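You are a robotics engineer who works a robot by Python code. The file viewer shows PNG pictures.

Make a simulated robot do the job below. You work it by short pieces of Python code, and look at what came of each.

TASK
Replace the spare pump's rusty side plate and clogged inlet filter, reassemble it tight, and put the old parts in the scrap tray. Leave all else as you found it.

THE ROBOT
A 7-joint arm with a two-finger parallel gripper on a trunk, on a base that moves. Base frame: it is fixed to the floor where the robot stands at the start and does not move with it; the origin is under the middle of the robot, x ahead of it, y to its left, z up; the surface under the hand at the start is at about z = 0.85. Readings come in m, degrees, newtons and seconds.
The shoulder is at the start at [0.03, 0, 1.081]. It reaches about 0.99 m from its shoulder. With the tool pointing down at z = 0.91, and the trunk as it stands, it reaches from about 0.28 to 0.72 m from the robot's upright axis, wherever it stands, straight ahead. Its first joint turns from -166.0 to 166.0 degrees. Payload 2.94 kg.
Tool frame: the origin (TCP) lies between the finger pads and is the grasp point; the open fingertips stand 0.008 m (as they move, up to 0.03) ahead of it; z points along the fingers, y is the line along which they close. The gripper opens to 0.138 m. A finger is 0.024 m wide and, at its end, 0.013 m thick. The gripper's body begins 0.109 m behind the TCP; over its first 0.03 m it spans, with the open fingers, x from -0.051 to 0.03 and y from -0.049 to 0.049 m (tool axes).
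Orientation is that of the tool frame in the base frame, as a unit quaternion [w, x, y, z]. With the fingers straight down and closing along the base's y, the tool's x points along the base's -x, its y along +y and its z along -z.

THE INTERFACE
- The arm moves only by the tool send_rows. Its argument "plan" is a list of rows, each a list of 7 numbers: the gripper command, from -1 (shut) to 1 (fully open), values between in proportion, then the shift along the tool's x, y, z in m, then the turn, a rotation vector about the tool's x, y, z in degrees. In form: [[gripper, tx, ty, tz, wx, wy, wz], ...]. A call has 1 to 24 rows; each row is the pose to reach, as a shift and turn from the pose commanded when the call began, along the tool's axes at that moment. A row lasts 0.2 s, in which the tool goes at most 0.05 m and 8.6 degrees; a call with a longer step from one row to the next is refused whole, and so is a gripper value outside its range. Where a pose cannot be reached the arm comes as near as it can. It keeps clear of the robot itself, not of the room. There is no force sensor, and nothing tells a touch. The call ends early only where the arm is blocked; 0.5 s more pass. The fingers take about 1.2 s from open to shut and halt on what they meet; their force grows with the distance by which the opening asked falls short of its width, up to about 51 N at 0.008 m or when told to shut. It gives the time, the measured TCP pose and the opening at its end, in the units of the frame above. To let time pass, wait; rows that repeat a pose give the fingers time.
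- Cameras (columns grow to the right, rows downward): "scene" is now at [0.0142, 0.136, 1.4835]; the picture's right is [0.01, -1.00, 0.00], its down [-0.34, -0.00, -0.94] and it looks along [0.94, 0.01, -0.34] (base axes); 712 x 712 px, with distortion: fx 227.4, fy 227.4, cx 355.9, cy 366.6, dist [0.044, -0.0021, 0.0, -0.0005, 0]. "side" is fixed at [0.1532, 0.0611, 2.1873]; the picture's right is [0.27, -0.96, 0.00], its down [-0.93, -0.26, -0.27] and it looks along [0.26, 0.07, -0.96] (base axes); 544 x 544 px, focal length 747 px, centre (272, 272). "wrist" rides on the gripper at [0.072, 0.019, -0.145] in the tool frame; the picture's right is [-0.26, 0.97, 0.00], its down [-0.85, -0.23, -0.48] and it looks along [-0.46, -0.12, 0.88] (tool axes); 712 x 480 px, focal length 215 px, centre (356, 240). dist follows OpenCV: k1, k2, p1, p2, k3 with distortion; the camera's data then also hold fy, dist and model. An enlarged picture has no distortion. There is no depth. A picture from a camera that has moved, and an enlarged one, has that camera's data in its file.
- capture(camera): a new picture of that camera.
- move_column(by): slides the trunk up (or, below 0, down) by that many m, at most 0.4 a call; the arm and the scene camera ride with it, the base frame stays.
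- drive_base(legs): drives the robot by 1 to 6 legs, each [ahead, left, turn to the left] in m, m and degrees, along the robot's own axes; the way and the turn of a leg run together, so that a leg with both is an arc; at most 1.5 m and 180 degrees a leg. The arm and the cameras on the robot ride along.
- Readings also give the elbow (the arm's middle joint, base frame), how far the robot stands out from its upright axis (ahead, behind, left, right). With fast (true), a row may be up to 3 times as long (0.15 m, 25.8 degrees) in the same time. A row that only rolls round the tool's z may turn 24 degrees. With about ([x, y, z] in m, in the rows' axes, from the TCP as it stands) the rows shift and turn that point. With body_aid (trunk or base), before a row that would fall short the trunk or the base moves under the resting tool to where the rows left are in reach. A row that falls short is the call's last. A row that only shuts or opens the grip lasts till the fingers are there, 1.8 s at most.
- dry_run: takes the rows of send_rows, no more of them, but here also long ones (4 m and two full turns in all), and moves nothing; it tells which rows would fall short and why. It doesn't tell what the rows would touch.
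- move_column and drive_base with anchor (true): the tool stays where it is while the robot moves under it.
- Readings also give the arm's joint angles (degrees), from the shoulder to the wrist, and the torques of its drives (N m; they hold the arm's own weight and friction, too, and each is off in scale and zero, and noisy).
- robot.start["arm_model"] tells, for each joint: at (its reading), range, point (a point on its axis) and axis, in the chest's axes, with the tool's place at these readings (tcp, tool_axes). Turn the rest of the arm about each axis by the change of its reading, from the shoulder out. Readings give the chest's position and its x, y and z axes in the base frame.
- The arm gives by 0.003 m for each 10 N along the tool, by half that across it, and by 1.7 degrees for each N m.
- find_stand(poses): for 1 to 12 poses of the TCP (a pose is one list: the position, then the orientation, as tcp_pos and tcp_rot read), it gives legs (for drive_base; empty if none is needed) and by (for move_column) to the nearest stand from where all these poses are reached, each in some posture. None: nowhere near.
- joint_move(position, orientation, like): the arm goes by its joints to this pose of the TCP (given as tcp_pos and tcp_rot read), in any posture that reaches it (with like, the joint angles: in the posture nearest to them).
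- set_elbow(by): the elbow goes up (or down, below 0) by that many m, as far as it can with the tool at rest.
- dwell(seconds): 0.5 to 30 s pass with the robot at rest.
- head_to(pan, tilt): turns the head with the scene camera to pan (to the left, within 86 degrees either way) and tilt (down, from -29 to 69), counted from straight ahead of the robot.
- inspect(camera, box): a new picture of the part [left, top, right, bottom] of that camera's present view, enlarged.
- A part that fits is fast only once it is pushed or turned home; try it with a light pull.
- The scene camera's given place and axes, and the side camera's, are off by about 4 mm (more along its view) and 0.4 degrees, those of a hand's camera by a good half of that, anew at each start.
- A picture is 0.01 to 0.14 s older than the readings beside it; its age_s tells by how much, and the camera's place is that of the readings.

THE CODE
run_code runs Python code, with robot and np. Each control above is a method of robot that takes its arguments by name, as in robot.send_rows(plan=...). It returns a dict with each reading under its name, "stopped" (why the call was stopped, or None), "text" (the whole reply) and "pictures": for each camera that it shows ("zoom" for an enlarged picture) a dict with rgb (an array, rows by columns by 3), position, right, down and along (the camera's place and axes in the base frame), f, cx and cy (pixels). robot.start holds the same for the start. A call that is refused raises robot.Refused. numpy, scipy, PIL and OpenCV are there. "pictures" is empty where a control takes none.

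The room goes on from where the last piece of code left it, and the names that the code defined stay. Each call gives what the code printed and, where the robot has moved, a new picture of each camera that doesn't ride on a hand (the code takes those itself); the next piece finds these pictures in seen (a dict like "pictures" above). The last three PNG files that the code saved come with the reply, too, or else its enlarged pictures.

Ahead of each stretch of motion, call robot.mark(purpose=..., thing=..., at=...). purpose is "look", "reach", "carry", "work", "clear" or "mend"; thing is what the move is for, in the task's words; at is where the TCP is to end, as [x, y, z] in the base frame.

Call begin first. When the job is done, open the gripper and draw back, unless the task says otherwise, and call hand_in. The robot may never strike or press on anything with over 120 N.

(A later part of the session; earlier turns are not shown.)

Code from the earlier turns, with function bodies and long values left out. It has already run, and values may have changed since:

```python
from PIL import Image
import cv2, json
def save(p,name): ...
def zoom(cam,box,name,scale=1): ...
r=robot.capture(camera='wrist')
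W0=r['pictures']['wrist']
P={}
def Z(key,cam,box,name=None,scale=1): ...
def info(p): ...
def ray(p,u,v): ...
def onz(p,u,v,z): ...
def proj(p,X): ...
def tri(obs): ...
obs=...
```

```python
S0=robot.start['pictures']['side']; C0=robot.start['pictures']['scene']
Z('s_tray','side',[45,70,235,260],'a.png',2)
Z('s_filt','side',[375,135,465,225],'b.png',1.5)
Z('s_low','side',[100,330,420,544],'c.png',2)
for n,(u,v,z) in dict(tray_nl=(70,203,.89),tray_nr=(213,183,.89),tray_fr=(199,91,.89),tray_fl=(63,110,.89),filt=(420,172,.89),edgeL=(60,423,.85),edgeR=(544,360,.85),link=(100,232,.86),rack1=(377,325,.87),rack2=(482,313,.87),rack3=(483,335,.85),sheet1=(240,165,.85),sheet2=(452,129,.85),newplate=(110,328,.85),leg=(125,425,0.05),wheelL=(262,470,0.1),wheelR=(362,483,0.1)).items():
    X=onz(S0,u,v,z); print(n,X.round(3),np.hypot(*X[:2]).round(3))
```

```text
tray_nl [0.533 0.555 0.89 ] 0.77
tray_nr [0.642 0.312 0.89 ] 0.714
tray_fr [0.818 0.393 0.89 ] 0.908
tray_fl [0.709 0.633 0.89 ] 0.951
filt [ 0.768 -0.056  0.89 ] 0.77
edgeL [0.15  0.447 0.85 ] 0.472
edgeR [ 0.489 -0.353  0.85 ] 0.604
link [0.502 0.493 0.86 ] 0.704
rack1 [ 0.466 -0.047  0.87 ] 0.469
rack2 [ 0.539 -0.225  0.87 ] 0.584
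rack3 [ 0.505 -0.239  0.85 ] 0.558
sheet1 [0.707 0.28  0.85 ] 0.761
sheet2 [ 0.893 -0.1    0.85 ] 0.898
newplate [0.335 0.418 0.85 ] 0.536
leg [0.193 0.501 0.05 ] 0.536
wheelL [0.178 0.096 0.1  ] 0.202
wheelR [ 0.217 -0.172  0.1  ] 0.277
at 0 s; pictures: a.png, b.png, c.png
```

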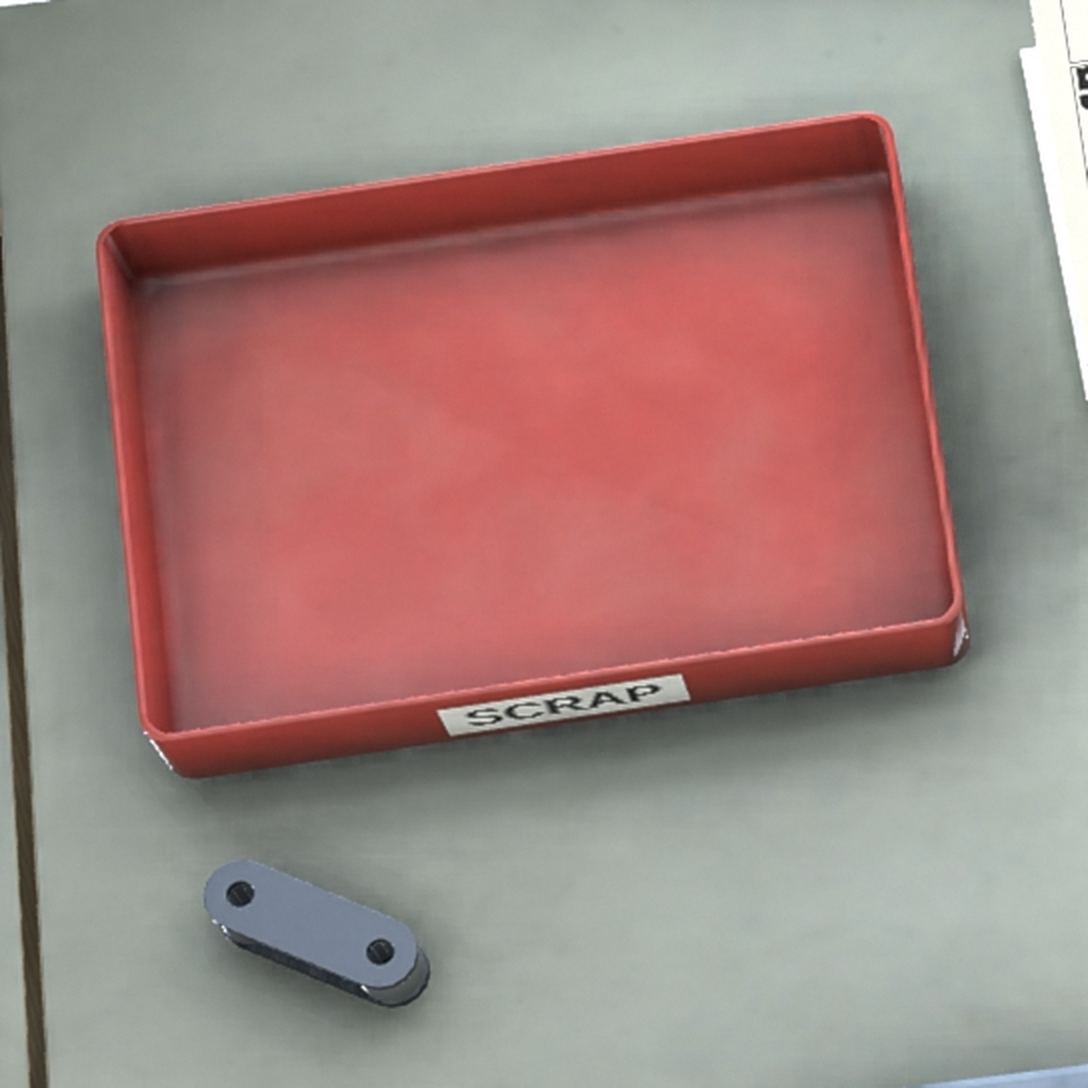

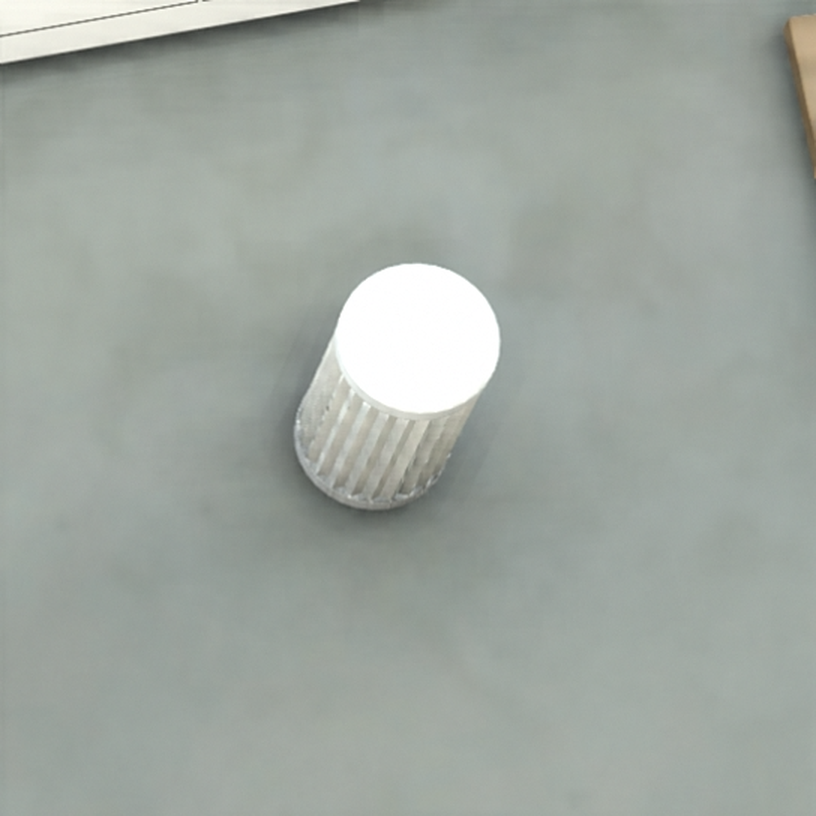

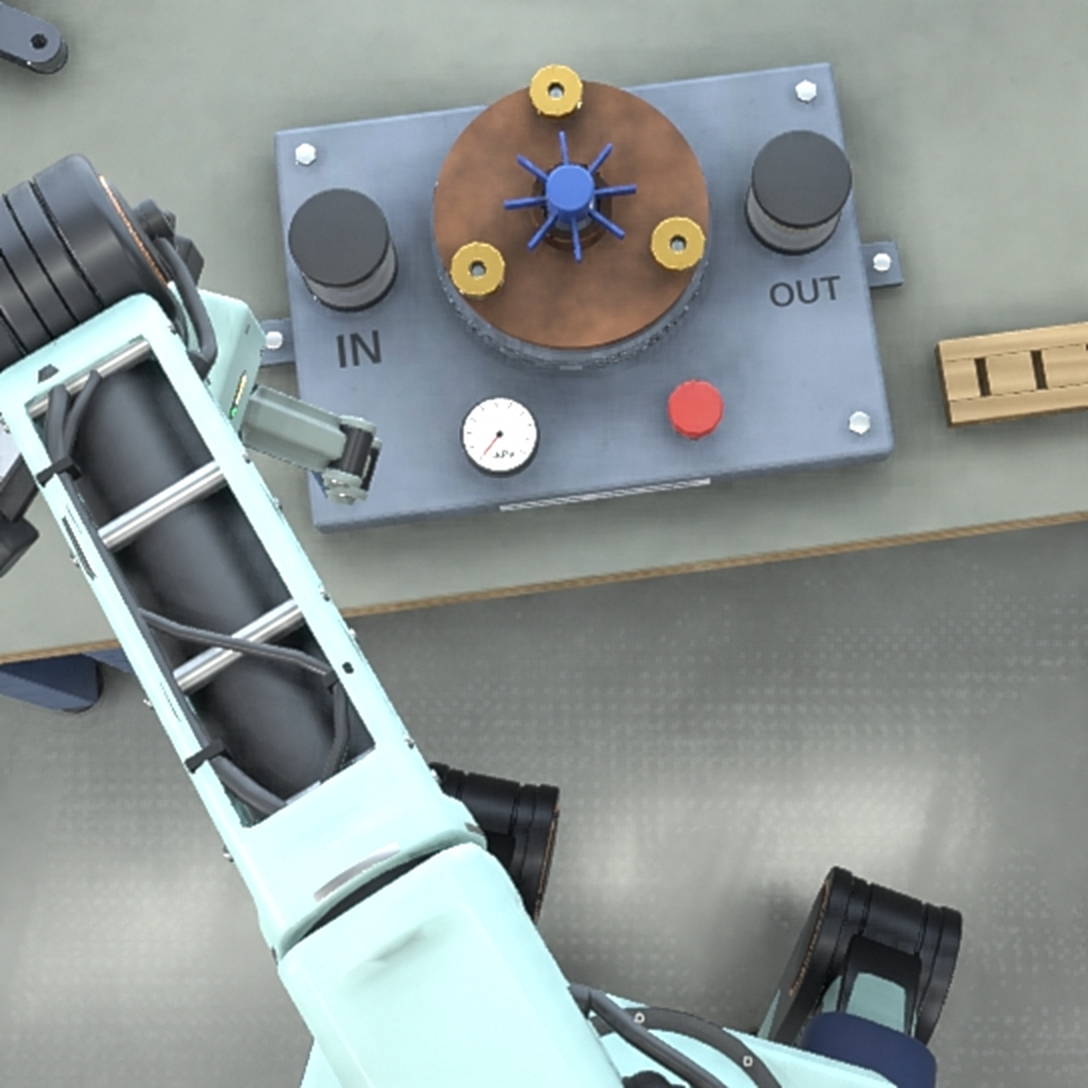

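```python
from scipy.spatial.transform import Rotation as Rot
def Rdown(yaw):  # yaw: deg about base z from the standard down pose
    return Rot.from_euler('z',yaw,degrees=True)*Rot.from_quat([0,1,0,0])
def q_of(R): x,y,z,w=R.as_quat(); return [float(w),float(x),float(y),float(z)]
def R_of(q): return Rot.from_quat([q[1],q[2],q[3],q[0]])
poses=[[0.675,0.44,0.91]+q_of(Rdown(23)),[0.675,0.44,0.98]+q_of(Rdown(23)),[0.768,-0.056,0.91]+q_of(Rdown(0)),[0.768,-0.056,0.99]+q_of(Rdown(0)),[0.42,0.19,0.97]+q_of(Rdown(23)),[0.335,0.40,0.89]+q_of(Rdown(23)),[0.62,0.48,0.95]+q_of(Rdown(23))]
r=robot.find_stand(poses=poses); print(r['text'])
Z('w_body','wrist',[0,0,400,240],'a.png',2)
Z('s_body','side',[170,370,420,544],'b.png',2)
Z('c_body','scene',[400,450,712,712],'c.png',1.5)
```

```text
legs: [[0.15, 0.075, 0.0], [0.0, 0.0, 15.0]]
by: 0.1
at 0 s; pictures: scene, side, a.png, b.png, c.png
```

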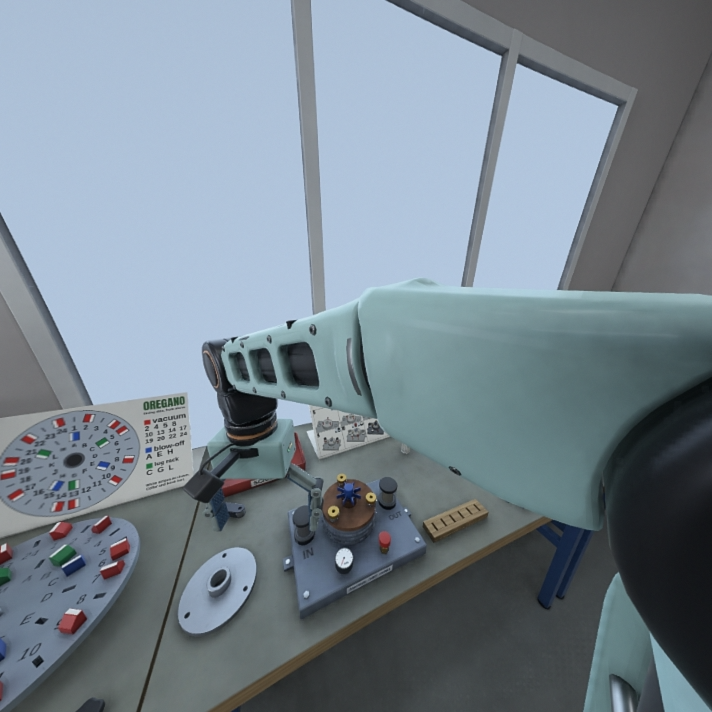

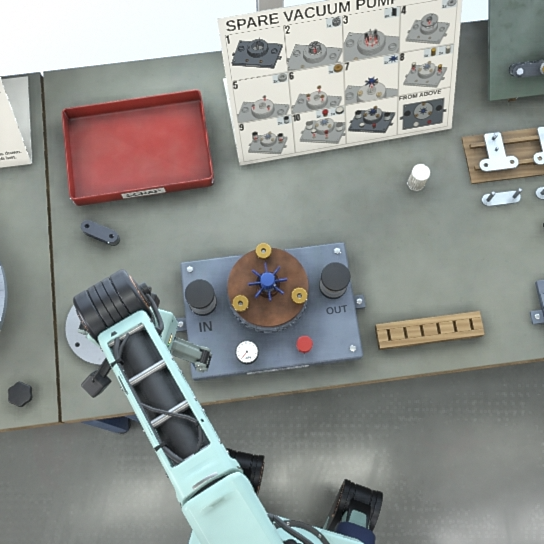

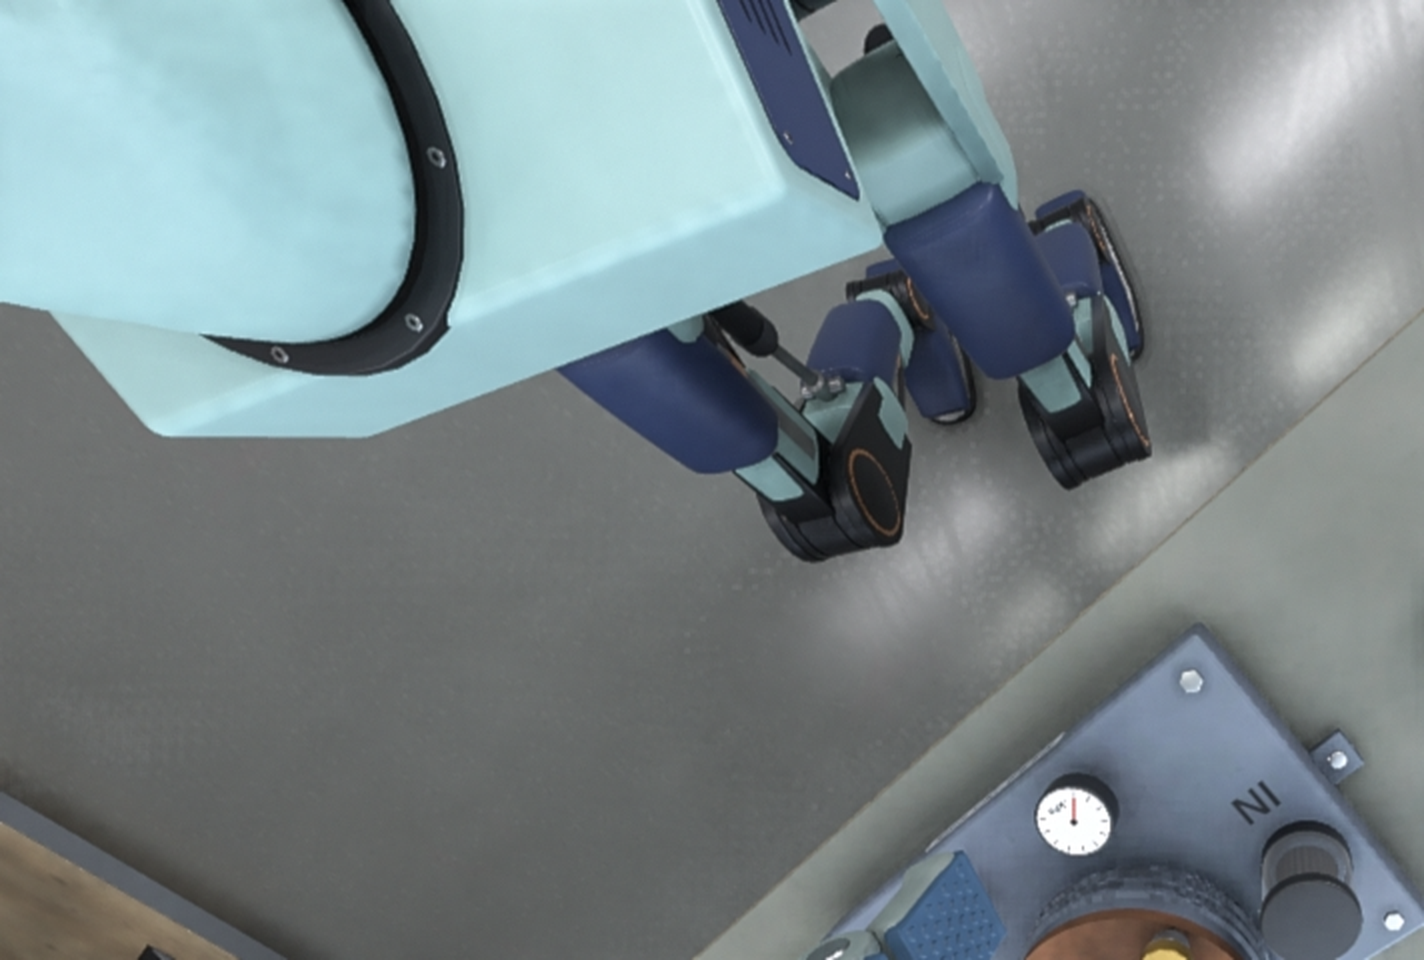

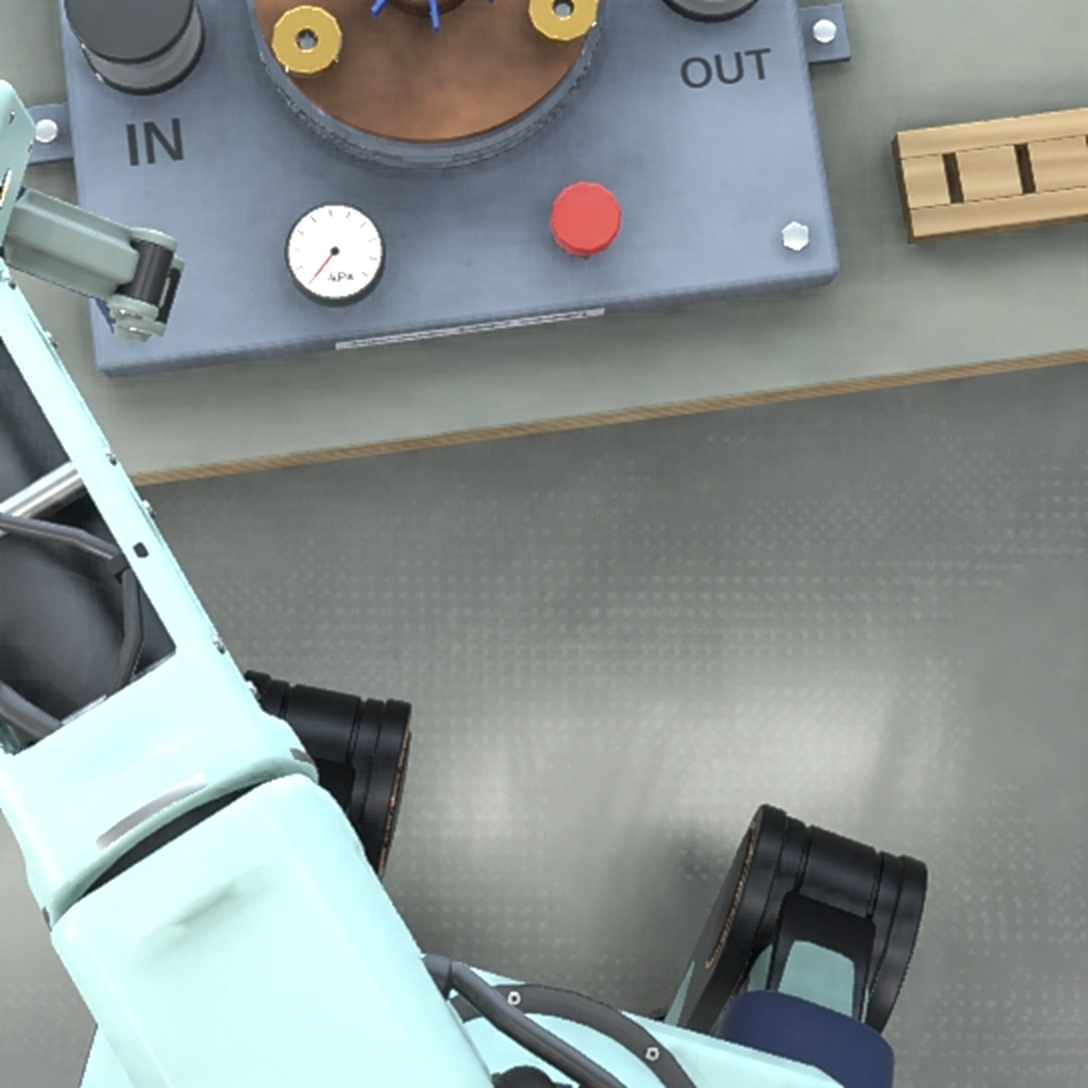

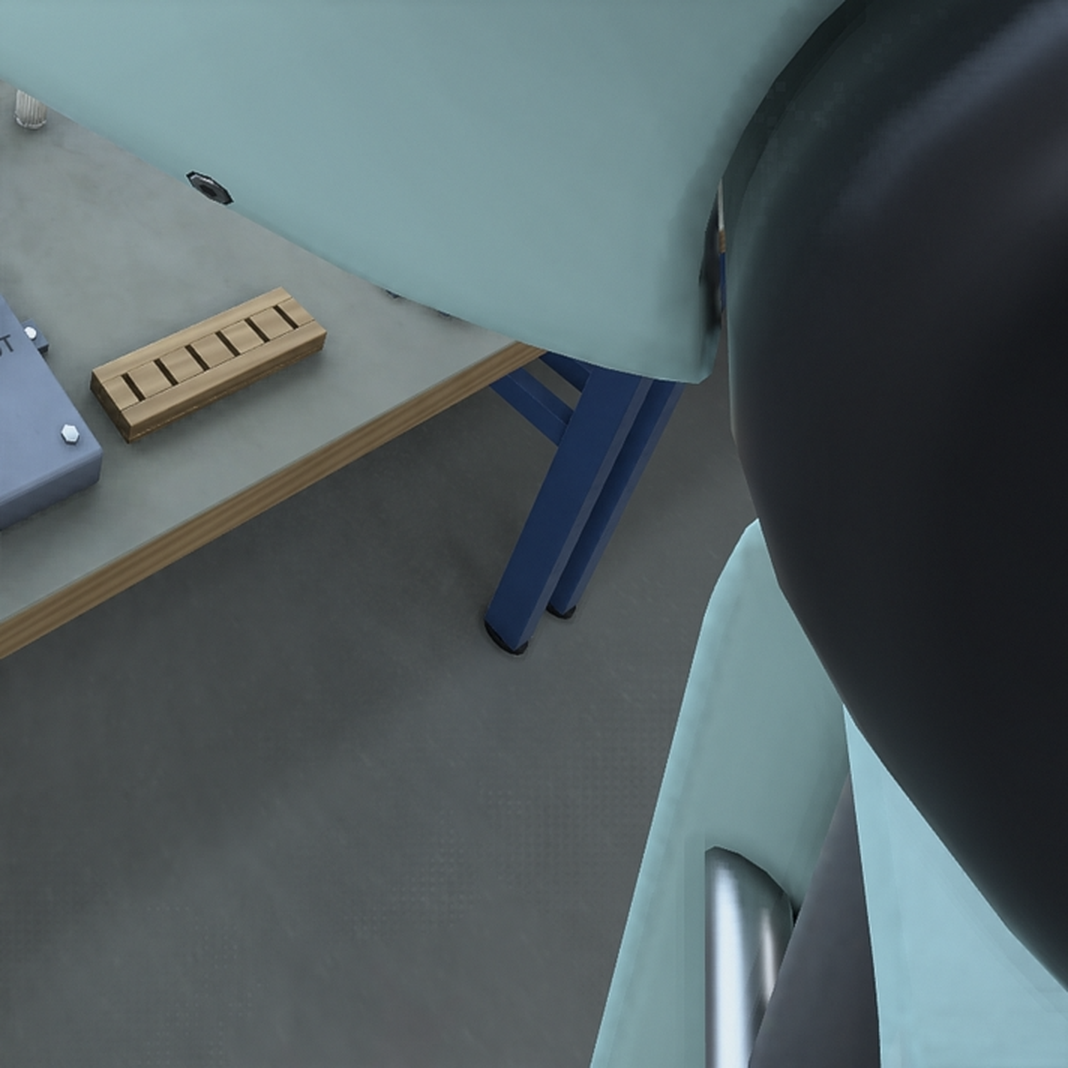

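```python
Z('c_np0','scene',[165,530,275,640])
robot.mark(purpose='reach',thing='spare pump',at=[0.262,0.419,1.112])
r=robot.drive_base(legs=[[0.12,0.025,23]]); print(r['text']); LAST=r
r=robot.capture(camera='wrist'); W1=r['pictures']['wrist']; Image.fromarray(W1['rgb']).resize((1424,960),Image.LANCZOS).save('a.png'); print(r['text']); print(info(W1))
```

```text
t: 1.7
tcp_pos: [0.2628, 0.4181, 1.1127]
tcp_rot: [0.0, -0.202, 0.979, 0.0]
grip_width: 0.1381
joint angles: [-6.8, -0.6, 40.6, 105.4, 0.4, 75.1, 47.3]
joint torques: [0.21, -6.45, -0.41, -7.38, 0.13, -0.09, -0.06]
elbow: [0.1473, 0.0907, 1.4396]
trunk travel left (down, up): [-0.302, 0.152]
robot x, y, heading: [0.1128, 0.0493, 23.4]
stands out: [0.335, 0.283, 0.372, 0.283]
chest position: [0.1116, 0.0497, 1.0811]
chest axes: [[0.9193, 0.3937, 0.0002], [-0.3937, 0.9193, 0.0001], [-0.0001, -0.0001, 1.0]]
head pan, tilt: [0.6, 20.1]
taken
{'position': [0.1886, 0.4068, 1.2577], 'right': [-0.1386, 0.9904, 0.0018], 'down': [0.871, 0.1212, 0.4761], 'along': [0.4713, 0.0676, -0.8794], 'f': 215.3, 'cx': 356.0, 'cy': 240.0, 'age_s': 0.026}
at 2 s; pictures: scene, side, a.png
```

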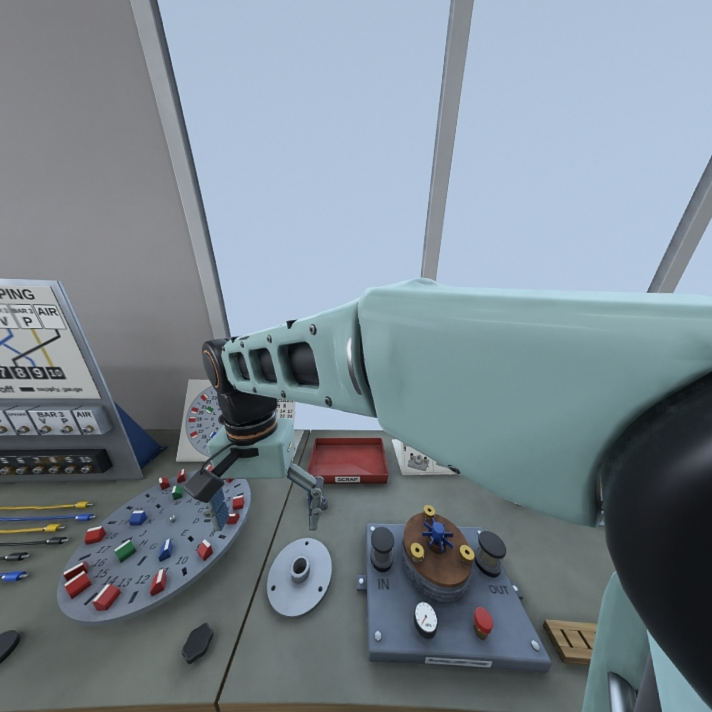

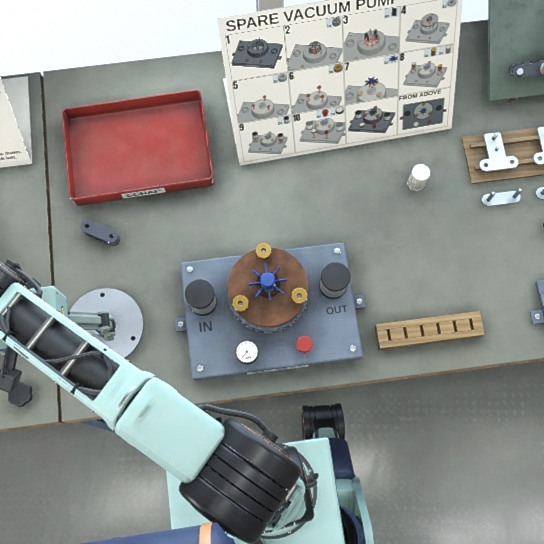

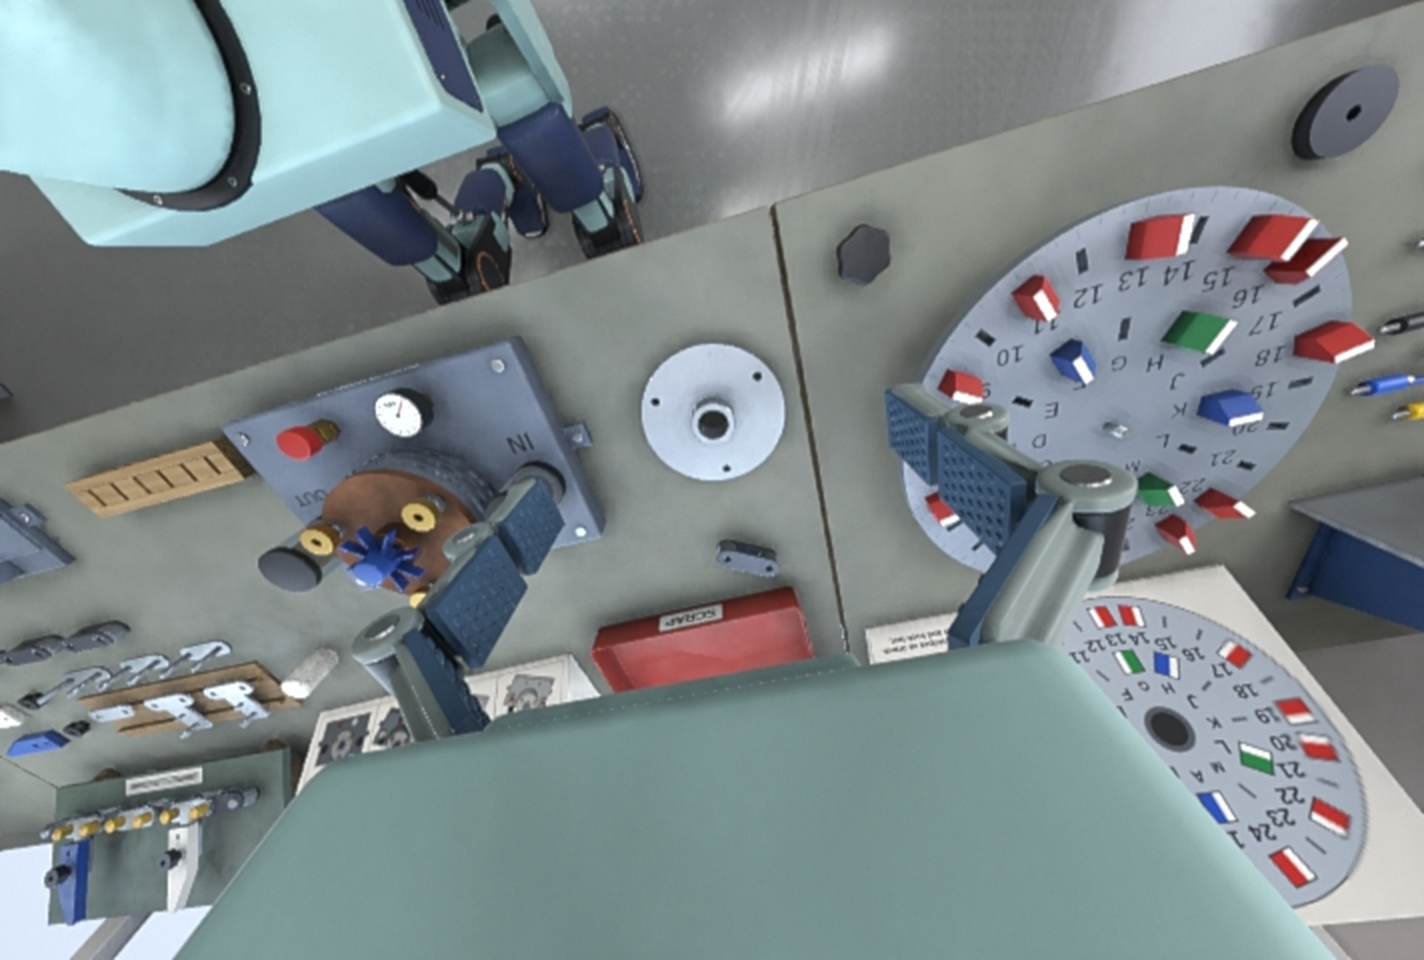

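```python
Z('w1_np','wrist',[255,160,415,267],'a.png',2)
Z('w1_pump','wrist',[105,160,315,302],'b.png',2)
Z('c1_all','scene',[350,485,560,695],'c.png',2)
for k in ['w1_np','c1_all']: print(info(P[k]))
```

```text
{'position': [0.1886, 0.4068, 1.2577], 'right': [-0.1386, 0.9904, 0.0018], 'down': [0.871, 0.1212, 0.4761], 'along': [0.4713, 0.0676, -0.8794], 'f': 958.0, 'cx': 449.4, 'cy': 357.9, 'age_s': 0.026, 'tcp': (None, None)}
{'position': [0.0705, 0.1796, 1.4835], 'right': [0.4039, -0.9148, -0.0001], 'down': [-0.3135, -0.1384, -0.9394], 'along': [0.8594, 0.3795, -0.3427], 'f': 801.3, 'cx': 20.3, 'cy': -384.0, 'age_s': 0.039, 'tcp': (None, None)}
at 2 s; pictures: a.png, b.png, c.png
```

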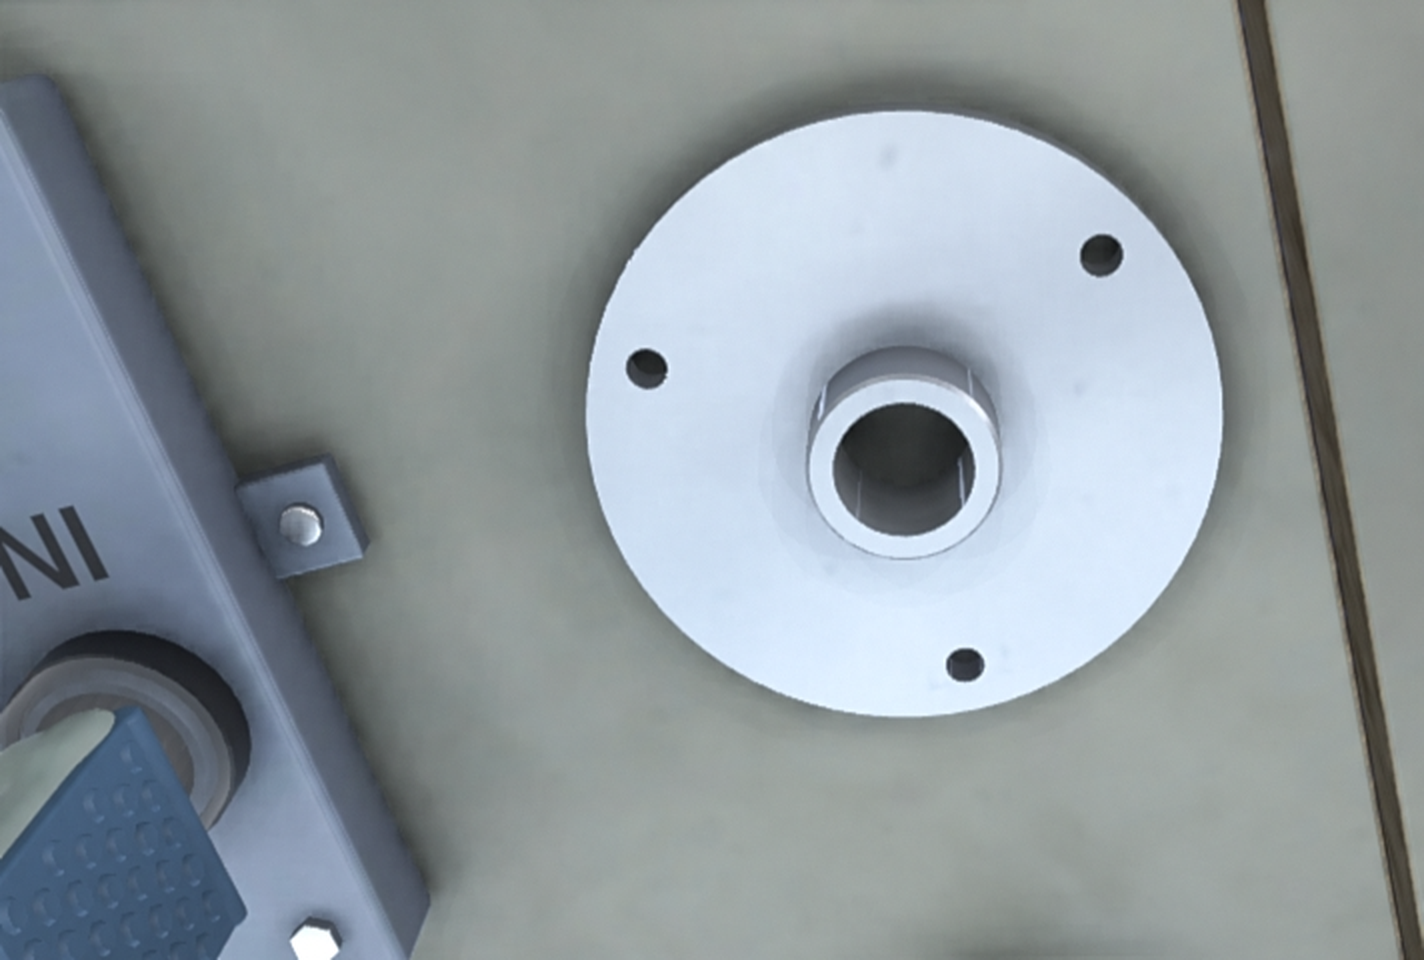

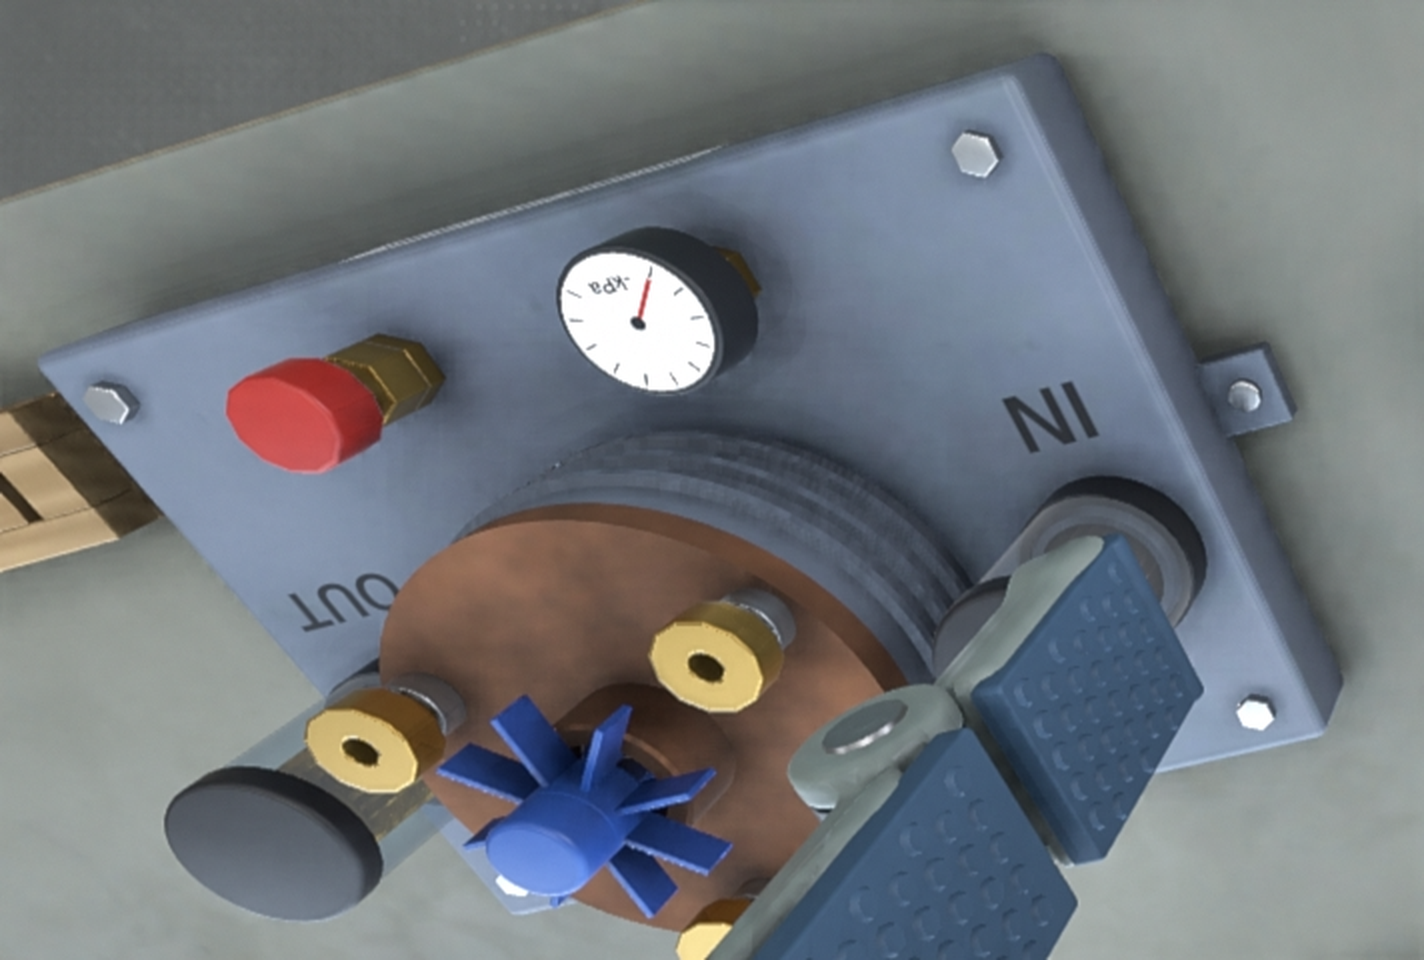

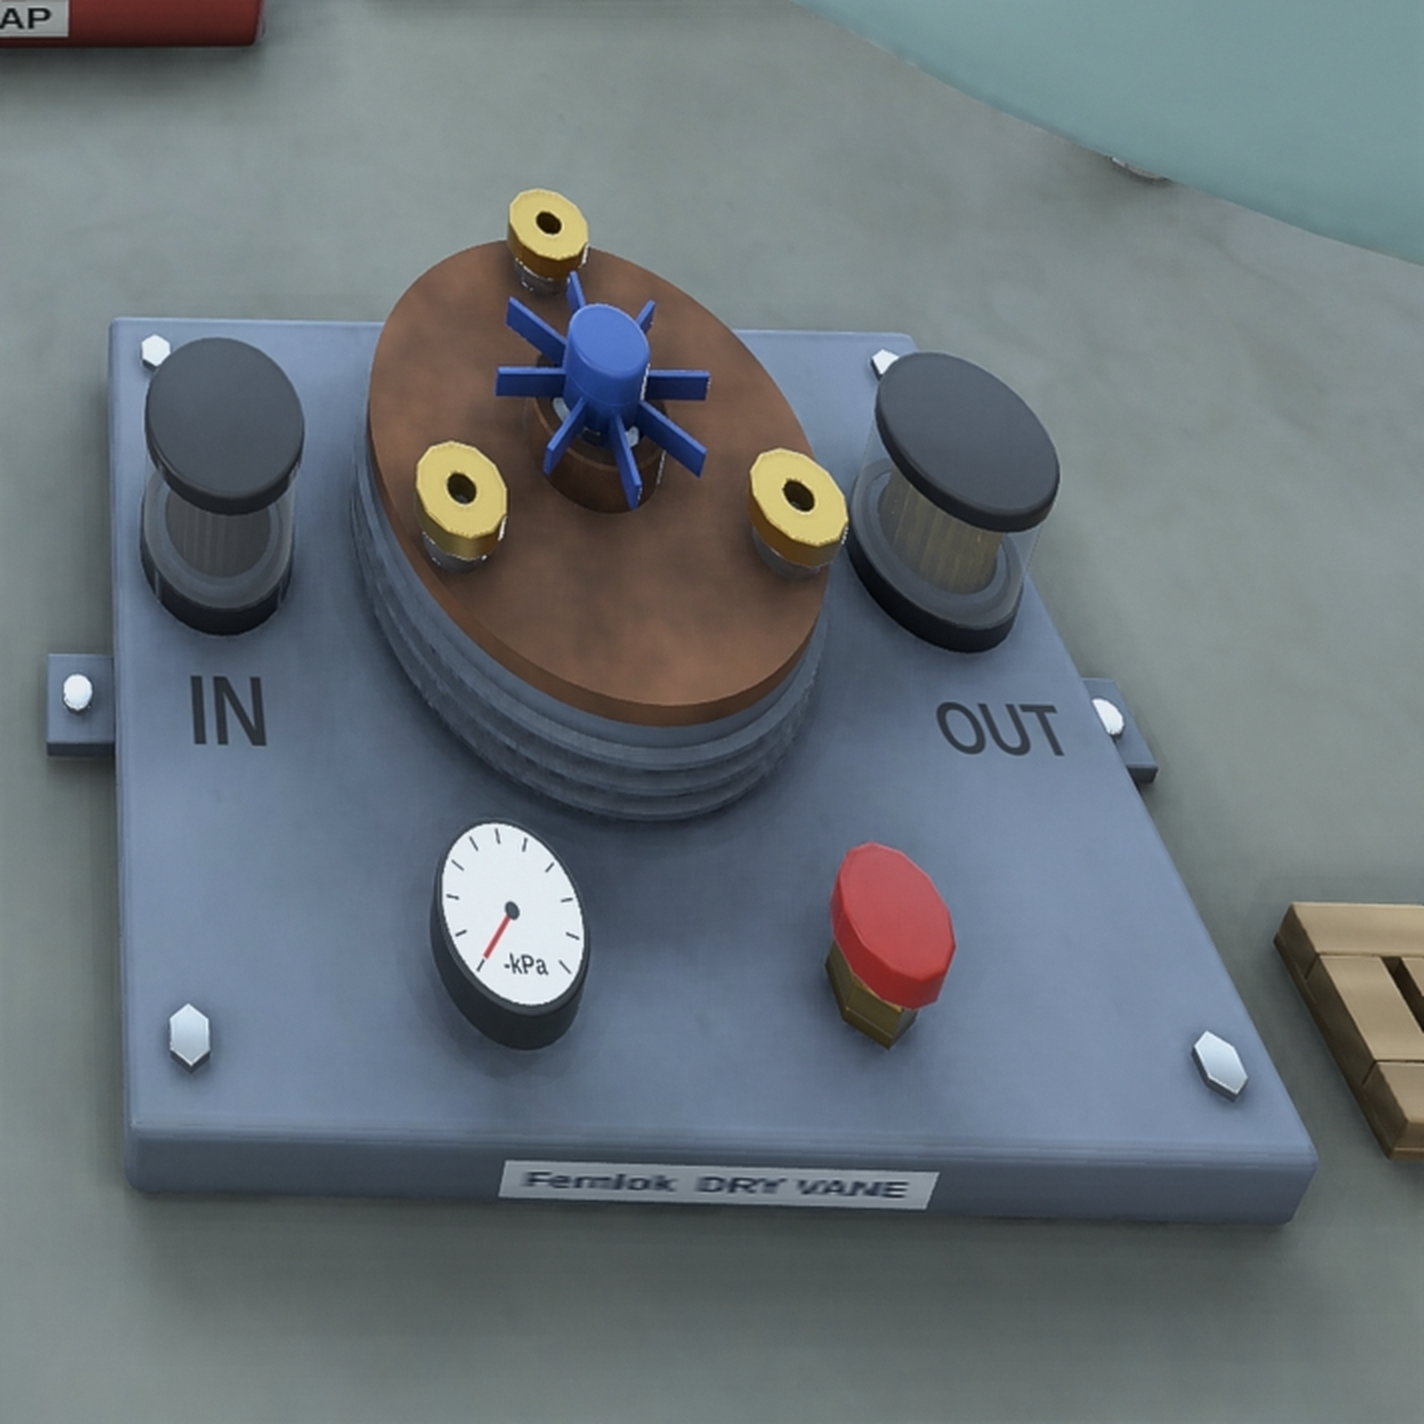

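```python
Z('c1_np','scene',[255,530,345,620],'a.png',1.5)
Z('c1_pump','scene',[365,495,485,615],'b.png',2)
Z('s1_all','side',[60,215,375,395],'c.png',2.5)
```

```text
at 2 s; pictures: a.png, b.png, c.png
```

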